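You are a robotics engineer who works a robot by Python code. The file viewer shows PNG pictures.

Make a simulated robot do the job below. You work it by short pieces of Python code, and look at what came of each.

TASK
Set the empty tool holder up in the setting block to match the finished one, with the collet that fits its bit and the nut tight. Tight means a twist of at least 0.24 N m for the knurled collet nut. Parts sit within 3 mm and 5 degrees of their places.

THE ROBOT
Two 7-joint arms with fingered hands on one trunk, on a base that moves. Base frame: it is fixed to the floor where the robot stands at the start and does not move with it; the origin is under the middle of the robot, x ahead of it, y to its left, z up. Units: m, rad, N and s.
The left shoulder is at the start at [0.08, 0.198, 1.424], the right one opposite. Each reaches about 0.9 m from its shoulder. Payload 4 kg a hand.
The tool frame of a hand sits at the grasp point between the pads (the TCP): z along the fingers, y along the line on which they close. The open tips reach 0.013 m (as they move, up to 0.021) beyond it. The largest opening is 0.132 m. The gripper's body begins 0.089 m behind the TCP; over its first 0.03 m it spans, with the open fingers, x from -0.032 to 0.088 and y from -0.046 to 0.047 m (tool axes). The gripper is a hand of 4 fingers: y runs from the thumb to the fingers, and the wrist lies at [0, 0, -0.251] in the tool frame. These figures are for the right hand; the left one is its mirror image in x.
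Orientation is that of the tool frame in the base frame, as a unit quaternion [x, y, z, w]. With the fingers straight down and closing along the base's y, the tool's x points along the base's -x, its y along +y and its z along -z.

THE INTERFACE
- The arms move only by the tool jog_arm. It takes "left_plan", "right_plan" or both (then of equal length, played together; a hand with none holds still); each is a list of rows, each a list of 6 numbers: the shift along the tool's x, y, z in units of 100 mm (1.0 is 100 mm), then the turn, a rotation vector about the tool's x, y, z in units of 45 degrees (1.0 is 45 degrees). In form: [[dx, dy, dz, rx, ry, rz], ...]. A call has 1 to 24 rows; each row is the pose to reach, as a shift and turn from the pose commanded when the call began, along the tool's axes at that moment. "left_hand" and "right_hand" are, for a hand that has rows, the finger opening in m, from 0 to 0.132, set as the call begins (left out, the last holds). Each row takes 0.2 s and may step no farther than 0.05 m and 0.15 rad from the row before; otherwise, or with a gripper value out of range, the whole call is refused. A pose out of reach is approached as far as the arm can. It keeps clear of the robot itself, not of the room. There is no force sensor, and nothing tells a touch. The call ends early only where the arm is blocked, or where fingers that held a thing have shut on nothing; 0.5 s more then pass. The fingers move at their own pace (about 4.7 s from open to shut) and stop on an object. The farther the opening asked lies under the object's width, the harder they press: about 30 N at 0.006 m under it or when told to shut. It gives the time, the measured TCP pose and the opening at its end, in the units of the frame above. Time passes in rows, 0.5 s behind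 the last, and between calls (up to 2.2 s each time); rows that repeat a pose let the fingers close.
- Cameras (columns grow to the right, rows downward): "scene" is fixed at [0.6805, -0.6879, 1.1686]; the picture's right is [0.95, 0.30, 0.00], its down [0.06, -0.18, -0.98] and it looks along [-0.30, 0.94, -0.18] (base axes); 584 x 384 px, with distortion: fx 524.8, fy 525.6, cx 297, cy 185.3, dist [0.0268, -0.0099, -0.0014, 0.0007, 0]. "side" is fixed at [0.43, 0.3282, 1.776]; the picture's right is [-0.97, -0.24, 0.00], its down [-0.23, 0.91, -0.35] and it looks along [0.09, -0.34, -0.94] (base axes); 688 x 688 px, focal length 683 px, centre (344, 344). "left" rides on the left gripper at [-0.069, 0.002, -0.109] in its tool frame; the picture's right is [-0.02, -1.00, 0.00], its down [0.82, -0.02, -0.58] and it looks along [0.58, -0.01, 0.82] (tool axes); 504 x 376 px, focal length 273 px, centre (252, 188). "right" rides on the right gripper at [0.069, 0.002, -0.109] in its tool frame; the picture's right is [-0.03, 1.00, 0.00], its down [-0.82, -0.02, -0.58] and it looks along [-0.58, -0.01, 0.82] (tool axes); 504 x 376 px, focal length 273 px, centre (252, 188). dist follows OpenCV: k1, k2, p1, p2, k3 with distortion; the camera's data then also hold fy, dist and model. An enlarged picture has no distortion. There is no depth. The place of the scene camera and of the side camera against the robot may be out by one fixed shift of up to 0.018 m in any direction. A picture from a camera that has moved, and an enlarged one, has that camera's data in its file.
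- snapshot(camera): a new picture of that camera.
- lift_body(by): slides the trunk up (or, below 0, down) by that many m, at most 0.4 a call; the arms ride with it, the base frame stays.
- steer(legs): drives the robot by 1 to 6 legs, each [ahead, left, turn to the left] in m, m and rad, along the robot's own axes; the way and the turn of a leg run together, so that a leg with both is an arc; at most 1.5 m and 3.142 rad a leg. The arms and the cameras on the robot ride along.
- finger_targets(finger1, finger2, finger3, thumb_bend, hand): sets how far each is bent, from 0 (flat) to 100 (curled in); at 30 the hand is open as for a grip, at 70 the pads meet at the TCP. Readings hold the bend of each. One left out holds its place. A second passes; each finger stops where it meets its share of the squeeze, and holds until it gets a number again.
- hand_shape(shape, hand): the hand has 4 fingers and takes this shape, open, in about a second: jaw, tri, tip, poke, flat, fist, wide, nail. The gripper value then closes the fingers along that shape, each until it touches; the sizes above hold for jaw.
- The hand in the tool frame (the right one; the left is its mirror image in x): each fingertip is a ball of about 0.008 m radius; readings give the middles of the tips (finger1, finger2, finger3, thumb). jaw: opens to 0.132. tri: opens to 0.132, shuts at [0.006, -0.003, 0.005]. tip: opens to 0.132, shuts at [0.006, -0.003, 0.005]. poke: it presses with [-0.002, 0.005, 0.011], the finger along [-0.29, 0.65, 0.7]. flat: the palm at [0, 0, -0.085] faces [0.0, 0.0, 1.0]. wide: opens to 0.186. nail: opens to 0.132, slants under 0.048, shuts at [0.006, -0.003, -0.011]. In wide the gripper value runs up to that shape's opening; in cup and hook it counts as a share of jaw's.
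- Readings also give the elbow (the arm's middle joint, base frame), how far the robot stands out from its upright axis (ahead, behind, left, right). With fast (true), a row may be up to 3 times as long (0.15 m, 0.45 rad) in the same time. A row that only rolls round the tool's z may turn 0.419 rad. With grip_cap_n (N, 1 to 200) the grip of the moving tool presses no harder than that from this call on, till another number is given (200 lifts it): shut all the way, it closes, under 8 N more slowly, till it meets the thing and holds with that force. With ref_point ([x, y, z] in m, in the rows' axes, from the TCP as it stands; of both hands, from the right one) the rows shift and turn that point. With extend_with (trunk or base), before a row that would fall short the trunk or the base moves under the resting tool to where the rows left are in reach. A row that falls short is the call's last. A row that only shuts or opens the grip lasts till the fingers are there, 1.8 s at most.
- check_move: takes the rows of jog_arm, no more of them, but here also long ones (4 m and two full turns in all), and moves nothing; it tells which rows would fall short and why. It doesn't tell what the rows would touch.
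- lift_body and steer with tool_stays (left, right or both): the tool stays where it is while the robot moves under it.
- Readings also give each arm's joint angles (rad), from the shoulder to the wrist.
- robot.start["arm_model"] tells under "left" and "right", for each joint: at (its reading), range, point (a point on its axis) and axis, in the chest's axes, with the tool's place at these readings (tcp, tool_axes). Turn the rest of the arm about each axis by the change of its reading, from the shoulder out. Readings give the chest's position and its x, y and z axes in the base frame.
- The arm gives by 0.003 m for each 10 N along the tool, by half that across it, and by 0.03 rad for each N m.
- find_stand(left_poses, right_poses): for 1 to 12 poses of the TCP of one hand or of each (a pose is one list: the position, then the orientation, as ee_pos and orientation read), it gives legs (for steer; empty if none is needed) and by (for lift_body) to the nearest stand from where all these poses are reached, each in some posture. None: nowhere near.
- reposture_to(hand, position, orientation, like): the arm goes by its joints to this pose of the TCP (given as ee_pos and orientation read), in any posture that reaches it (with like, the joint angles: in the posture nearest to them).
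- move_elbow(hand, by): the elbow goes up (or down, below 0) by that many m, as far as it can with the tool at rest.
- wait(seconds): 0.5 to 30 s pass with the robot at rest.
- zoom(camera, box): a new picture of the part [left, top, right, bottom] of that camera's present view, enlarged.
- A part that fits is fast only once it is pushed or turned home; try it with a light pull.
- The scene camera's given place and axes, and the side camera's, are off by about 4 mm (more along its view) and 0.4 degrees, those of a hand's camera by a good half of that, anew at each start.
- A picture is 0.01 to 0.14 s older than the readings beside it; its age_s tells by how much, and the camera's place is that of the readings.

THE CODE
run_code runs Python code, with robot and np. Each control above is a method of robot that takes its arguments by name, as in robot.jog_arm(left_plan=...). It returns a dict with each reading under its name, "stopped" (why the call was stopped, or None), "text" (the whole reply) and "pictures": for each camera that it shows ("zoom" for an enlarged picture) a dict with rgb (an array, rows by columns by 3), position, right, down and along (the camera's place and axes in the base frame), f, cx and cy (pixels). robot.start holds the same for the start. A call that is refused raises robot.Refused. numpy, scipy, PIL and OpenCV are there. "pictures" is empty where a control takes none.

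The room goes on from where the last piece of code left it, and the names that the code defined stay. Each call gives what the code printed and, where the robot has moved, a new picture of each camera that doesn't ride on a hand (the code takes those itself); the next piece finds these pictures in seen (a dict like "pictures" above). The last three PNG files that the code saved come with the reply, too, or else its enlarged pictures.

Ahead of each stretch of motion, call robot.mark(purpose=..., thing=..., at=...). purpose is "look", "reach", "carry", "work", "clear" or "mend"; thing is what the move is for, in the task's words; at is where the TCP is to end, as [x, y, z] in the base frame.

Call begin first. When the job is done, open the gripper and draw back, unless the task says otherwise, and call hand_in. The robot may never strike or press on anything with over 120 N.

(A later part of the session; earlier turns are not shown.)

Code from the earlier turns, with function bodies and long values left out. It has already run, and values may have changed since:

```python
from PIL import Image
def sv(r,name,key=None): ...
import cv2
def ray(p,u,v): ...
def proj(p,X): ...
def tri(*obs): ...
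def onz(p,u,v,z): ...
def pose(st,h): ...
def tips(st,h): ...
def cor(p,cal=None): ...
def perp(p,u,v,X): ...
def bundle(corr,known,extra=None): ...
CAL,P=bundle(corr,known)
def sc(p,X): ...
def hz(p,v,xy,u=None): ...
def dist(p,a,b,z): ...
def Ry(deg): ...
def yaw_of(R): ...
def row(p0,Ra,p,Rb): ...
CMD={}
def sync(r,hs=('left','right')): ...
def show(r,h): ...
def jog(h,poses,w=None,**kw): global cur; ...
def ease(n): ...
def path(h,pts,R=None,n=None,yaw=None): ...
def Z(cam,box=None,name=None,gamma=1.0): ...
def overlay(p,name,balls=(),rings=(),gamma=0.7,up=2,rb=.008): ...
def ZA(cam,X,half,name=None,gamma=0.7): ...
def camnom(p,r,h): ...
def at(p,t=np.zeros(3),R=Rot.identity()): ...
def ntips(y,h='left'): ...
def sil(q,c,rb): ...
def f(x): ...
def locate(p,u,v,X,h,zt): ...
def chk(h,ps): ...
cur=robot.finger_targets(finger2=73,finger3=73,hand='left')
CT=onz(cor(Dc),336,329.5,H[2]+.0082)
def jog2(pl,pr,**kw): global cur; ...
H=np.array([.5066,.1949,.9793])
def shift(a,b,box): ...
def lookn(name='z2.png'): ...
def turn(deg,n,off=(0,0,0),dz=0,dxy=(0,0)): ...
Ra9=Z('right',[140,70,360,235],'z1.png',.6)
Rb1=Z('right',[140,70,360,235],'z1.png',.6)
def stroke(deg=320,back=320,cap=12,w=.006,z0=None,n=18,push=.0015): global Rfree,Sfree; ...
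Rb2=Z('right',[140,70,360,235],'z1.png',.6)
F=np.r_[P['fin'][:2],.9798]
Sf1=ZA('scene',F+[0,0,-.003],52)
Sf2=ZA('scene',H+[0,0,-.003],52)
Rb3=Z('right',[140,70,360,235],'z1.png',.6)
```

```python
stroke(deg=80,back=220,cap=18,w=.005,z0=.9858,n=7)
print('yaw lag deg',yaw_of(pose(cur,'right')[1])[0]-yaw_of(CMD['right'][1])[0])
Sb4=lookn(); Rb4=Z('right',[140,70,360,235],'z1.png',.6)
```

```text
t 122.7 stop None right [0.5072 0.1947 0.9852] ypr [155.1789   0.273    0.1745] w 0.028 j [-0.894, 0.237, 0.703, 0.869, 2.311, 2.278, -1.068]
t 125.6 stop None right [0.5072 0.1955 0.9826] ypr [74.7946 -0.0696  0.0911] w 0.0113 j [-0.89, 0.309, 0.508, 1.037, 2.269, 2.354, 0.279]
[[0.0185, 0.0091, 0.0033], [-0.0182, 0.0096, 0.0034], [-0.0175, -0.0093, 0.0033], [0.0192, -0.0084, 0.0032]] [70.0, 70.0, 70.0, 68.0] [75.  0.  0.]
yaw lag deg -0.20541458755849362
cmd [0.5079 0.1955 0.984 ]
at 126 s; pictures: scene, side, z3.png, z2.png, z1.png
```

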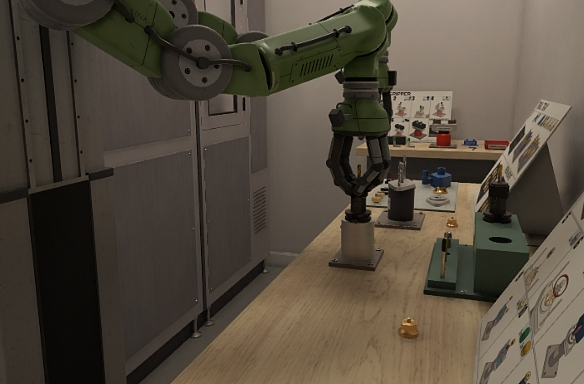

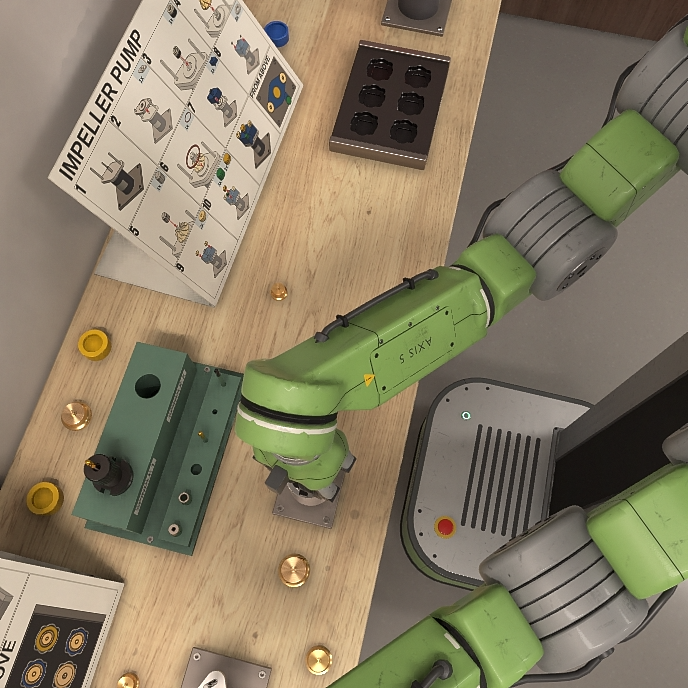

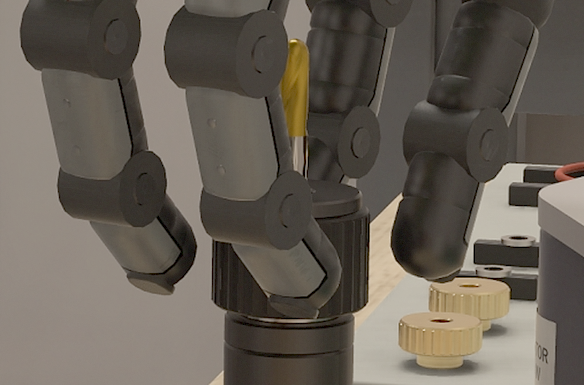

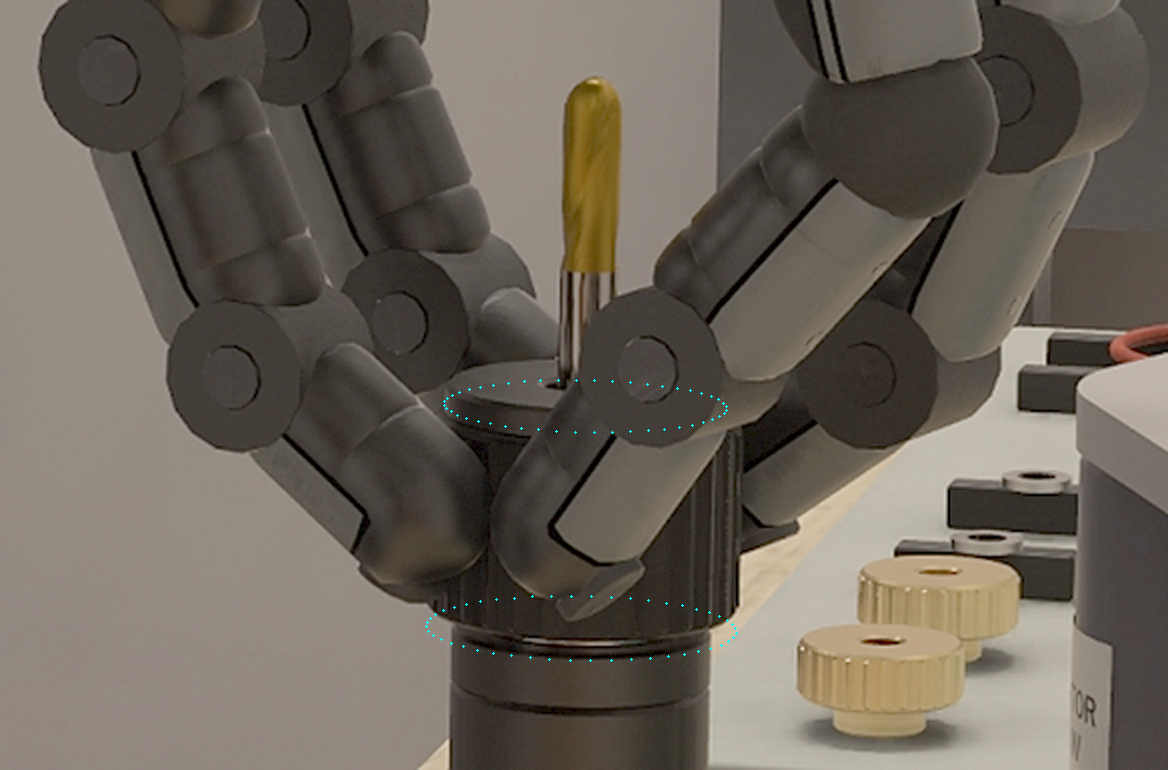

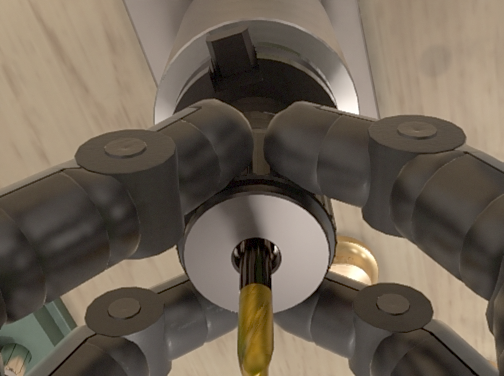

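```python
def lag(): return (yaw_of(pose(cur,'right')[1])[0]-yaw_of(CMD['right'][1])[0]+180)%360-180
ims=[Z('right',[205,110,305,200])];sims=[ZA('scene',H+[0,0,.012],35)];tot=0
for i in range(4):
    jog('right',turn(-35,3,dz=-.00015));tot+=35
    print(tot,'lag',lag(),cur['right_fingertips'])
    ims.append(Z('right',[205,110,305,200]));sims.append(ZA('scene',H+[0,0,.012],35))
    if cur['stopped'] or lag()>.8: break
G=lambda a,g=.5:(255*(a/255.)**g).astype(np.uint8)
Image.fromarray(G(np.hstack([p['rgb'][:,80:424] for p in ims]))).save('z1.png')
Image.fromarray(G(np.hstack([p['rgb'][:,170:420] for p in sims]))).save('z2.png')
```

```text
t 126.7 stop None right [0.5073 0.1956 0.9825] ypr [39.7702  0.1468 -0.0688] w 0.0105 j [-0.894, 0.344, 0.428, 1.098, 2.243, 2.384, 0.871]
35 lag -0.22975791969861348 [[0.0185, 0.0091, 0.0033], [-0.0182, 0.0096, 0.0034], [-0.0175, -0.0093, 0.0033], [0.0192, -0.0084, 0.0032]]
t 127.7 stop None right [0.5075 0.1957 0.9825] ypr [5.1583 0.3434 0.0155] w 0.0104 j [-0.892, 0.38, 0.349, 1.154, 2.225, 2.414, 1.454]
70 lag 0.1583413617433962 [[0.0185, 0.0091, 0.0033], [-0.0182, 0.0096, 0.0034], [-0.0183, -0.0103, 0.0034], [0.0207, -0.0078, 0.0032]]
t 128.8 stop None right [0.5075 0.1955 0.9823] ypr [-29.9071   0.       0.    ] w 0.0106 j [-0.892, 0.41, 0.278, 1.21, 2.208, 2.435, 2.051]
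105 lag 0.09287049362097832 [[0.0185, 0.0091, 0.0033], [-0.0182, 0.0096, 0.0034], [-0.0183, -0.0103, 0.0034], [0.0207, -0.0078, 0.0032]]
t 129.9 stop None right [0.5076 0.1953 0.9821] ypr [-64.5205  -0.1223  -0.1937] w 0.0102 j [-0.892, 0.44, 0.209, 1.255, 2.194, 2.452, 2.642]
140 lag 0.47950029730893107 [[0.0185, 0.0091, 0.0033], [-0.0182, 0.0096, 0.0034], [-0.0175, -0.0087, 0.0037], [0.0207, -0.0078, 0.0032]]
at 130 s; pictures: scene, side, z1.png, z2.png
```

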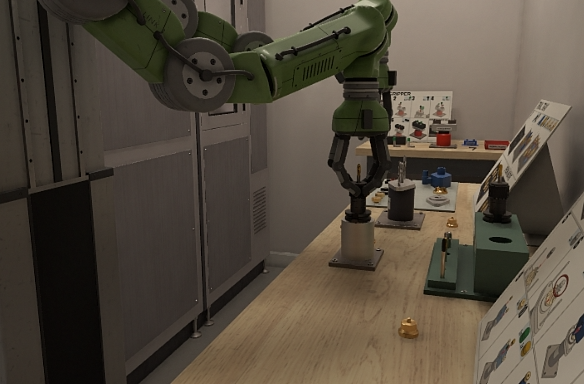

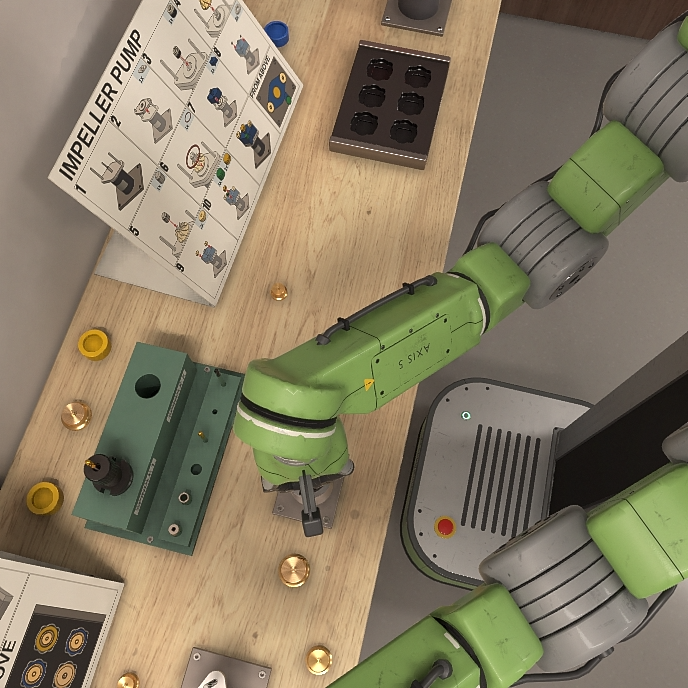

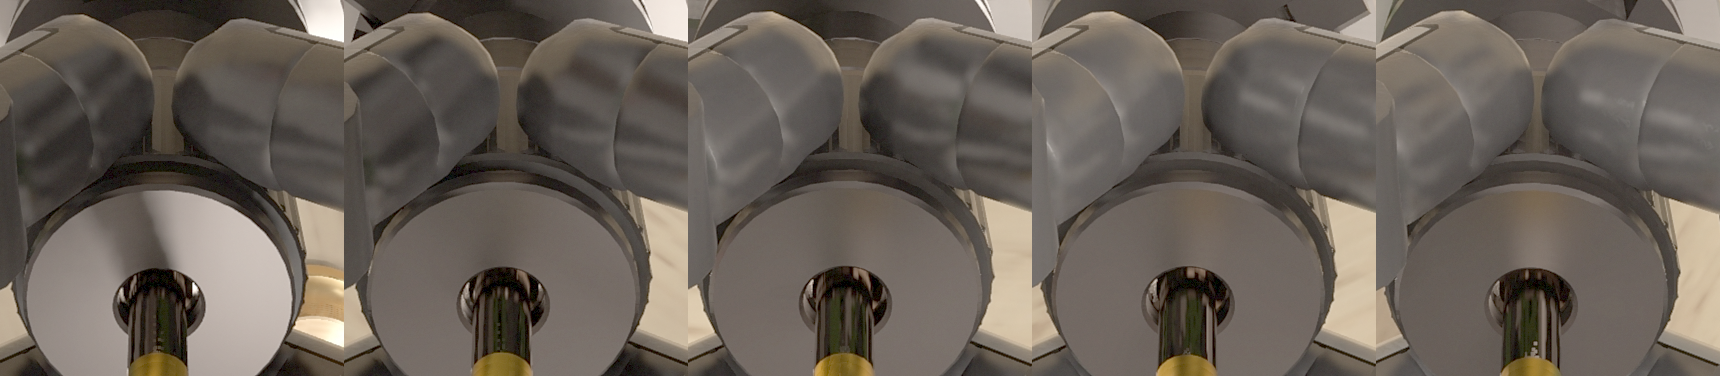

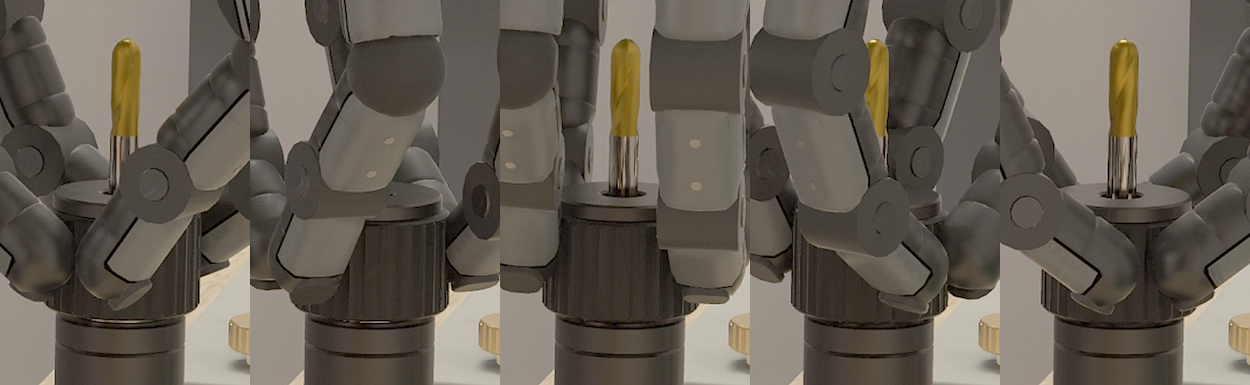

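```python
Rb5=Z('right',[140,70,360,235],'z1.png',.6); Rfull5=Z('right',None,'z2.png',.7); Sb5=lookn('z3.png')
def relyaw(a,b,yaw,zt=.983):
    """yaw of the hand at b against a, from the bench's grain"""
    q=cor(at(a,np.array([0,0,zt]),Ry(yaw)))
    A=cv2.cvtColor(a['rgb'],cv2.COLOR_RGB2GRAY);Bq=cv2.cvtColor(b['rgb'],cv2.COLOR_RGB2GRAY)
    def wood(p):
        c=p['rgb'].astype(float);return cv2.erode(((c[...,0]>90)&(c[...,0]>1.28*c[...,2])).astype(np.uint8),np.ones((27,27),np.uint8))
    m=wood(a)&wood(b); m[:14]=0;m[-14:]=0;m[:,:14]=0;m[:,-14:]=0
    hp=lambda I:np.clip(128+8*(cv2.GaussianBlur(I.astype(np.float32),(0,0),1.2)-cv2.GaussianBlur(I.astype(np.float32),(0,0),4)),0,255).astype(np.uint8)
    A,Bq=hp(A),hp(Bq)
    p0=cv2.goodFeaturesToTrack(A,400,.005,5,mask=m)
    p1,s,e=cv2.calcOpticalFlowPyrLK(A,Bq,p0,None,winSize=(25,25),maxLevel=1)
    k=s.ravel()>0
    X0=np.array([onz(q,*p,.851)[:2] for p in p0[k,0]])*1000;X1=np.array([onz(q,*p,.851)[:2] for p in p1[k,0]])*1000
    M,inl=cv2.estimateAffinePartial2D(X0,X1,ransacReprojThreshold=.35)
    return round(float(-np.degrees(np.arctan2(M[1,0],M[0,0]))),3),int(inl.sum()),len(X0)
for nm,a in (('s1',Ra9),('s2',Rb1),('s3',Rb2),('s4',Rb3)): print(nm,relyaw(a,Rb5,-65))
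```

```text
cmd [0.5079 0.1955 0.9834]
s1 (0.269, 216, 395)
s2 (0.466, 341, 400)
s3 (0.536, 317, 400)
s4 (0.452, 344, 400)
at 130 s; pictures: z1.png, z2.png, z3.png
```

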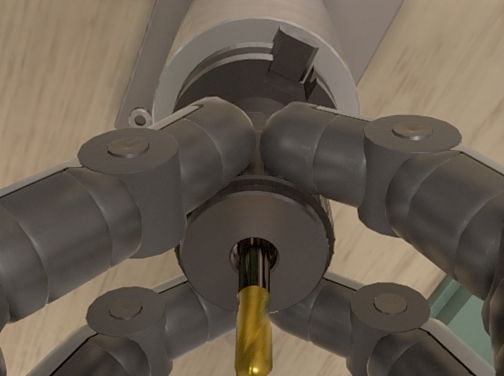

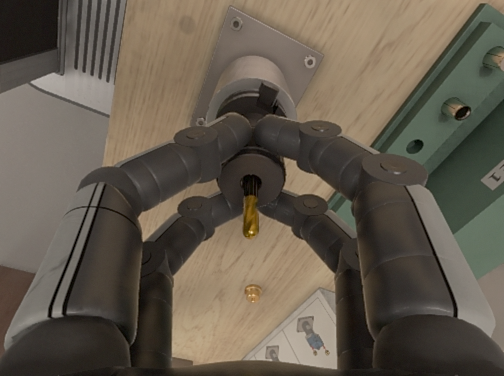

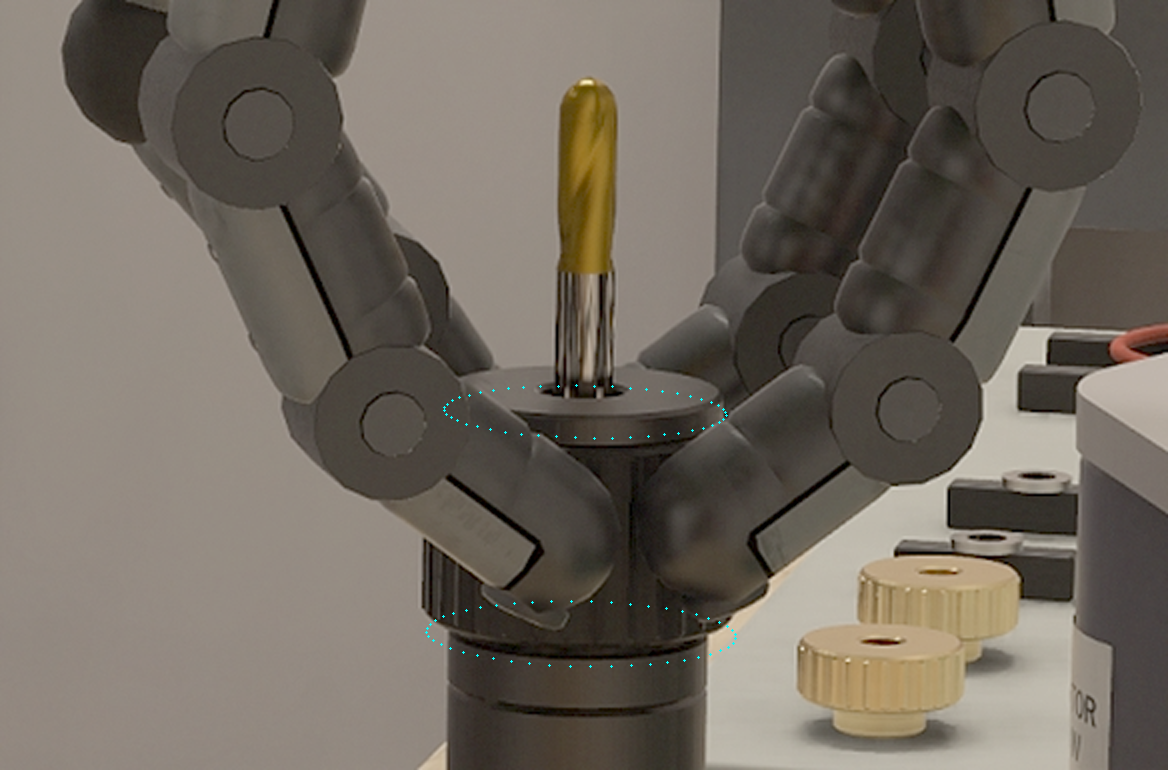

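```python
jog('right',[CMD['right']],w=0.028)
Rref=Z('right',[140,70,360,235]); print('spring-back',relyaw(Rref,Rb5,-65),'lag',lag())
jog('right',turn(60,4,dz=.0015))
ps=[(p-[0,0,.0012*min(1,(i+1)/2)],R) for i,(p,R) in enumerate(turn(-60,6,dz=-.00025))]
jog('right',[CMD['right']],w=.005,grip_cap_n=20)
i0=Z('right',[205,110,305,200])
jog('right',ps);print('lag',lag(),cur['right_fingertips'])
i1=Z('right',[205,110,305,200])
Rb6=Z('right',[140,70,360,235]); Sb6=lookn('z3.png')
for nm,a in (('ref',Rref),('s3',Rb2),('s4',Rb3),('s5',Rb5)): print(nm,relyaw(a,Rb6,-65))
Image.fromarray(G(np.hstack([i0['rgb'],i1['rgb']]))).save('z1.png')
```

```text
t 131.1 stop None right [0.5074 0.1958 0.9824] ypr [-64.9949  -0.1232  -0.1934] w 0.0291 j [-0.894, 0.442, 0.209, 1.253, 2.192, 2.454, 2.649]
spring-back (0.435, 297, 356) lag 0.005064783405032358
t 132.5 stop None right [0.5071 0.1949 0.9843] ypr [-4.7003  0.      0.    ] w 0.0288 j [-0.892, 0.386, 0.33, 1.178, 2.215, 2.424, 1.618]
t 134.1 stop None right [0.5071 0.195  0.9839] ypr [-4.8148  0.      0.    ] w 0.0117 j [-0.892, 0.386, 0.328, 1.18, 2.215, 2.423, 1.62]
t 135.8 stop None right [0.5074 0.1948 0.9838] ypr [-62.0059  -0.1181  -0.1965] w 0.0105 j [-0.892, 0.44, 0.213, 1.255, 2.189, 2.459, 2.594]
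lag 2.9940673861040636 [[0.0176, 0.0096, 0.003], [-0.0175, 0.0089, 0.0031], [-0.0179, -0.0088, 0.0035], [0.0188, -0.0098, 0.0035]]
cmd [0.5079 0.1955 0.9834]
ref (2.961, 131, 268)
s3 (3.051, 138, 355)
s4 (3.004, 142, 353)
s5 (2.48, 228, 355)
at 136 s; pictures: scene, side, z3.png, z1.png
```

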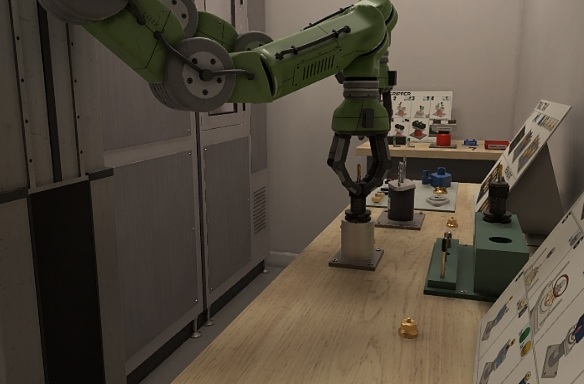

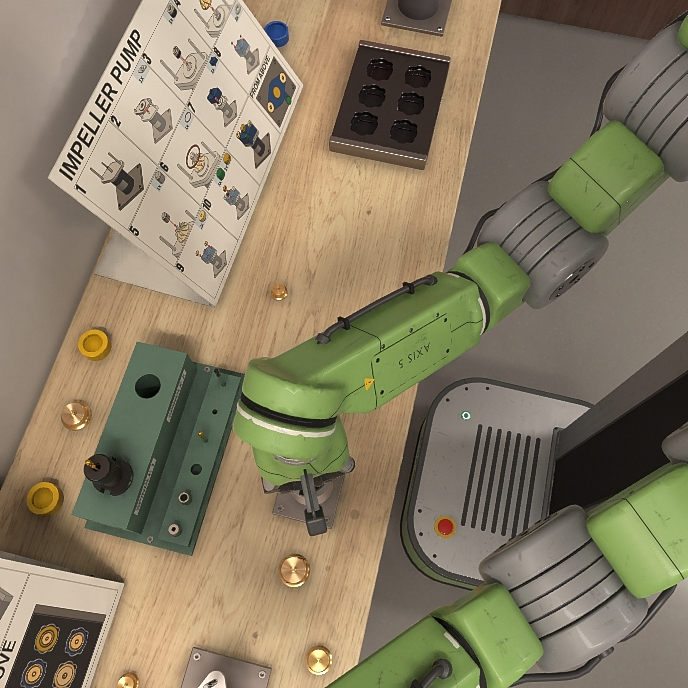

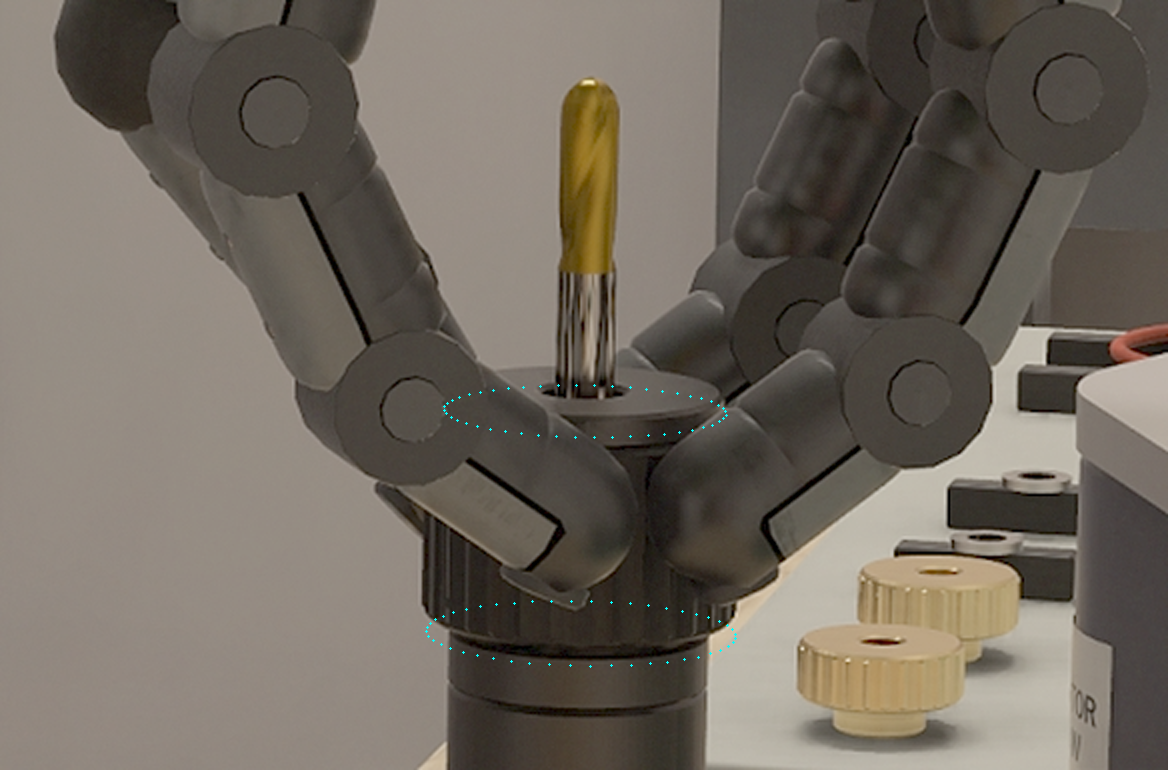

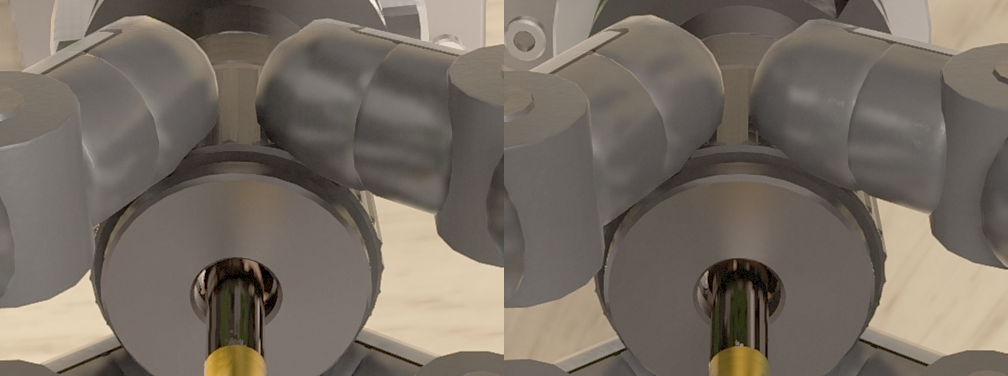

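```python
robot.mark(purpose='clear',thing='knurled collet nut',at=[.5,.0,1.065])
c0=CMD['right'][0]
ps=[CMD['right']]+path('right',[c0+[0,0,.06],c0+[0,0,.085],c0+[0,-.02,.09],[.5,.0,1.065]],None,12)
print(min(np.min(np.linalg.norm((R.apply(ntips(.033,'right'))+p-CT)[:,:2],axis=1)) for p,R in ps if p[2]<1.045))
if chk('right',ps):
    jog('right',ps,w=0.05)
    Sf3=ZA('scene',H+[0,0,-.003],52); overlay(Sf3,'z1.png',[],[(H+[0,0,.0122],.0145),(H+[0,0,-.0537],.023),(H+[0,0,.044],.003)],gamma=.5)
    Df=ZA('side',H+[0,0,0],35);overlay(Df,'z2.png',[],[(H+[0,0,.0115],.0145),(H+[0,0,.041],.003)],up=1)
    Z('side',[40,310,370,640],'z3.png',.9)
```

```text
0.03630432251992861
['every row is in reach']
t 139.9 stop None right [ 0.5012 -0.0009  1.0672] ypr [-64.8369   0.1582   0.0353] w 0.0495 j [-0.567, -0.522, 1.471, 1.068, 1.984, 2.71, 2.114]
at 140 s; pictures: scene, side, z1.png, z2.png, z3.png
```

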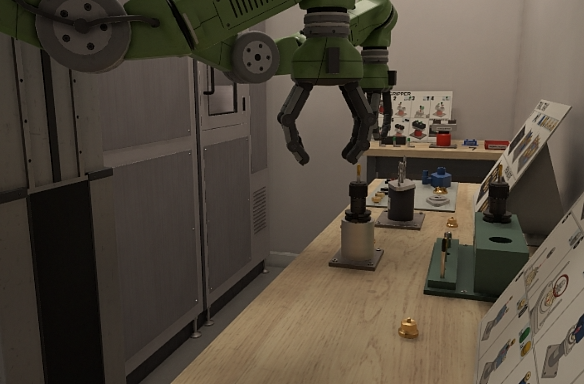

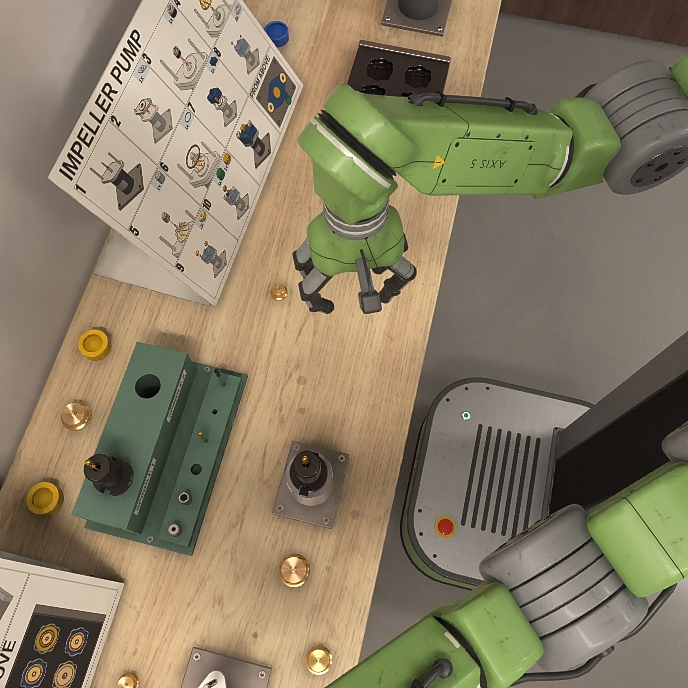

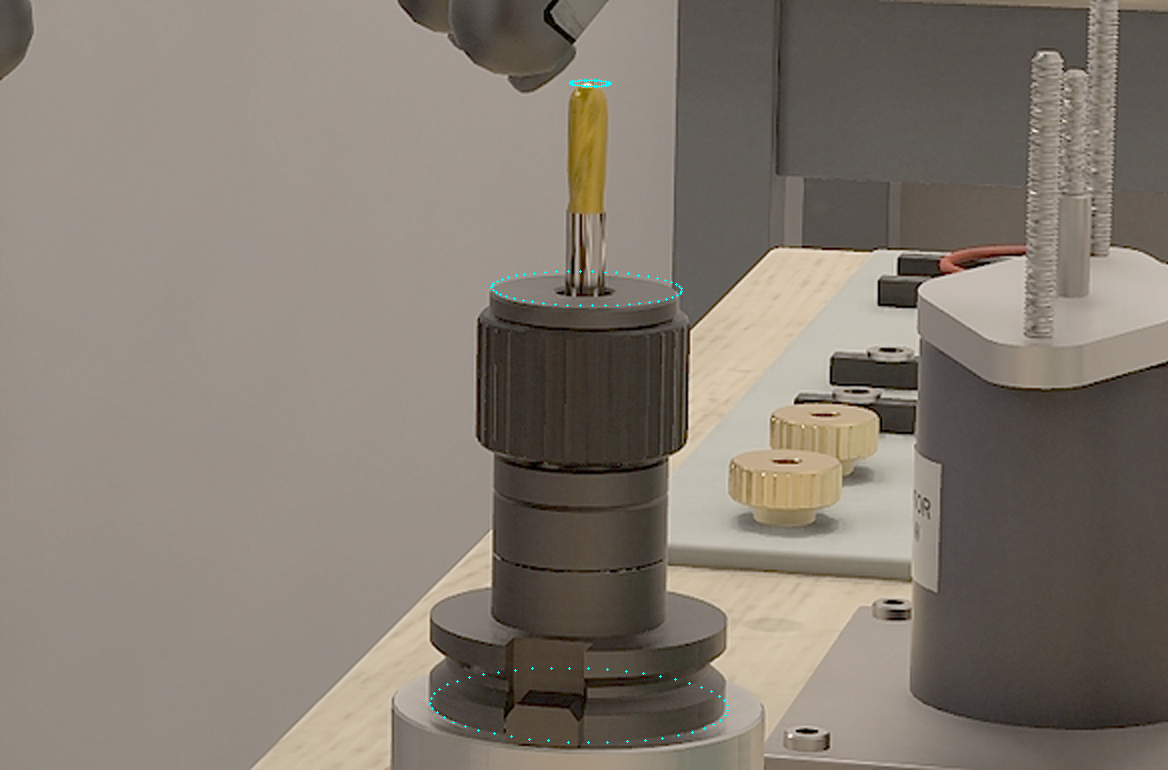

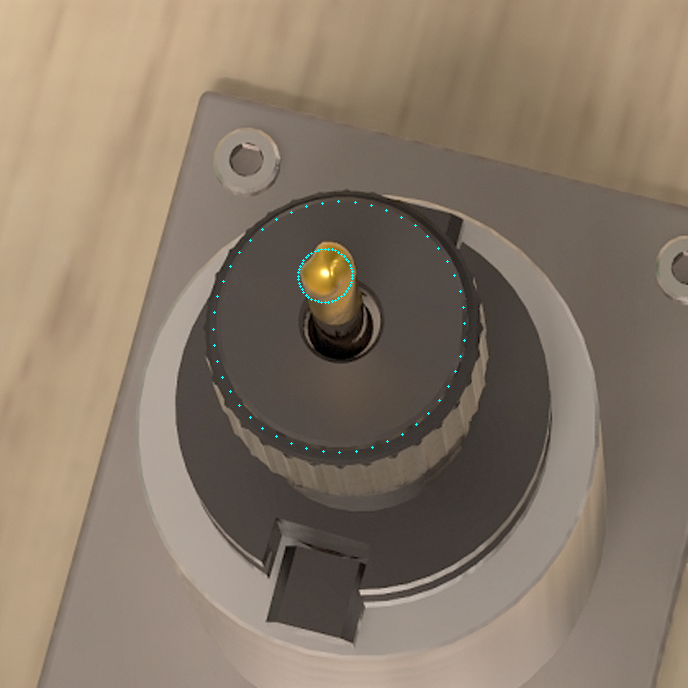

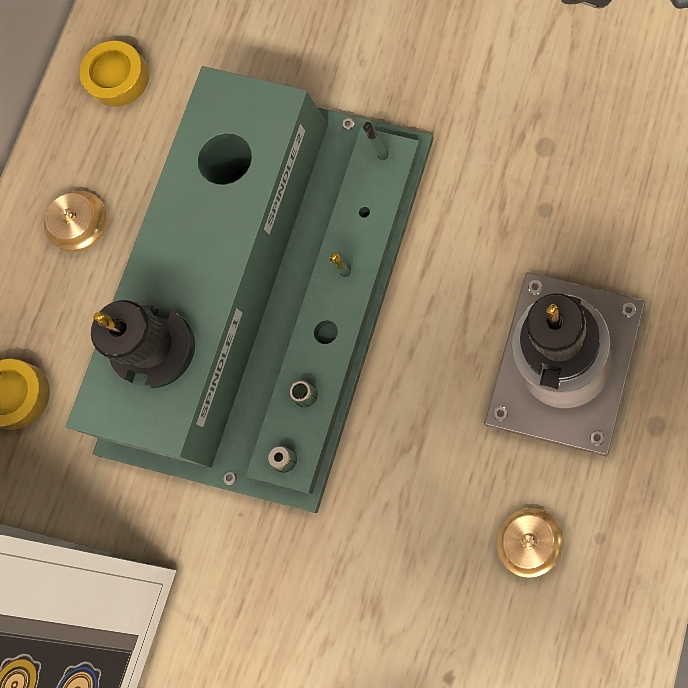

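Request:
hand_in()

```text
Handed in.
```

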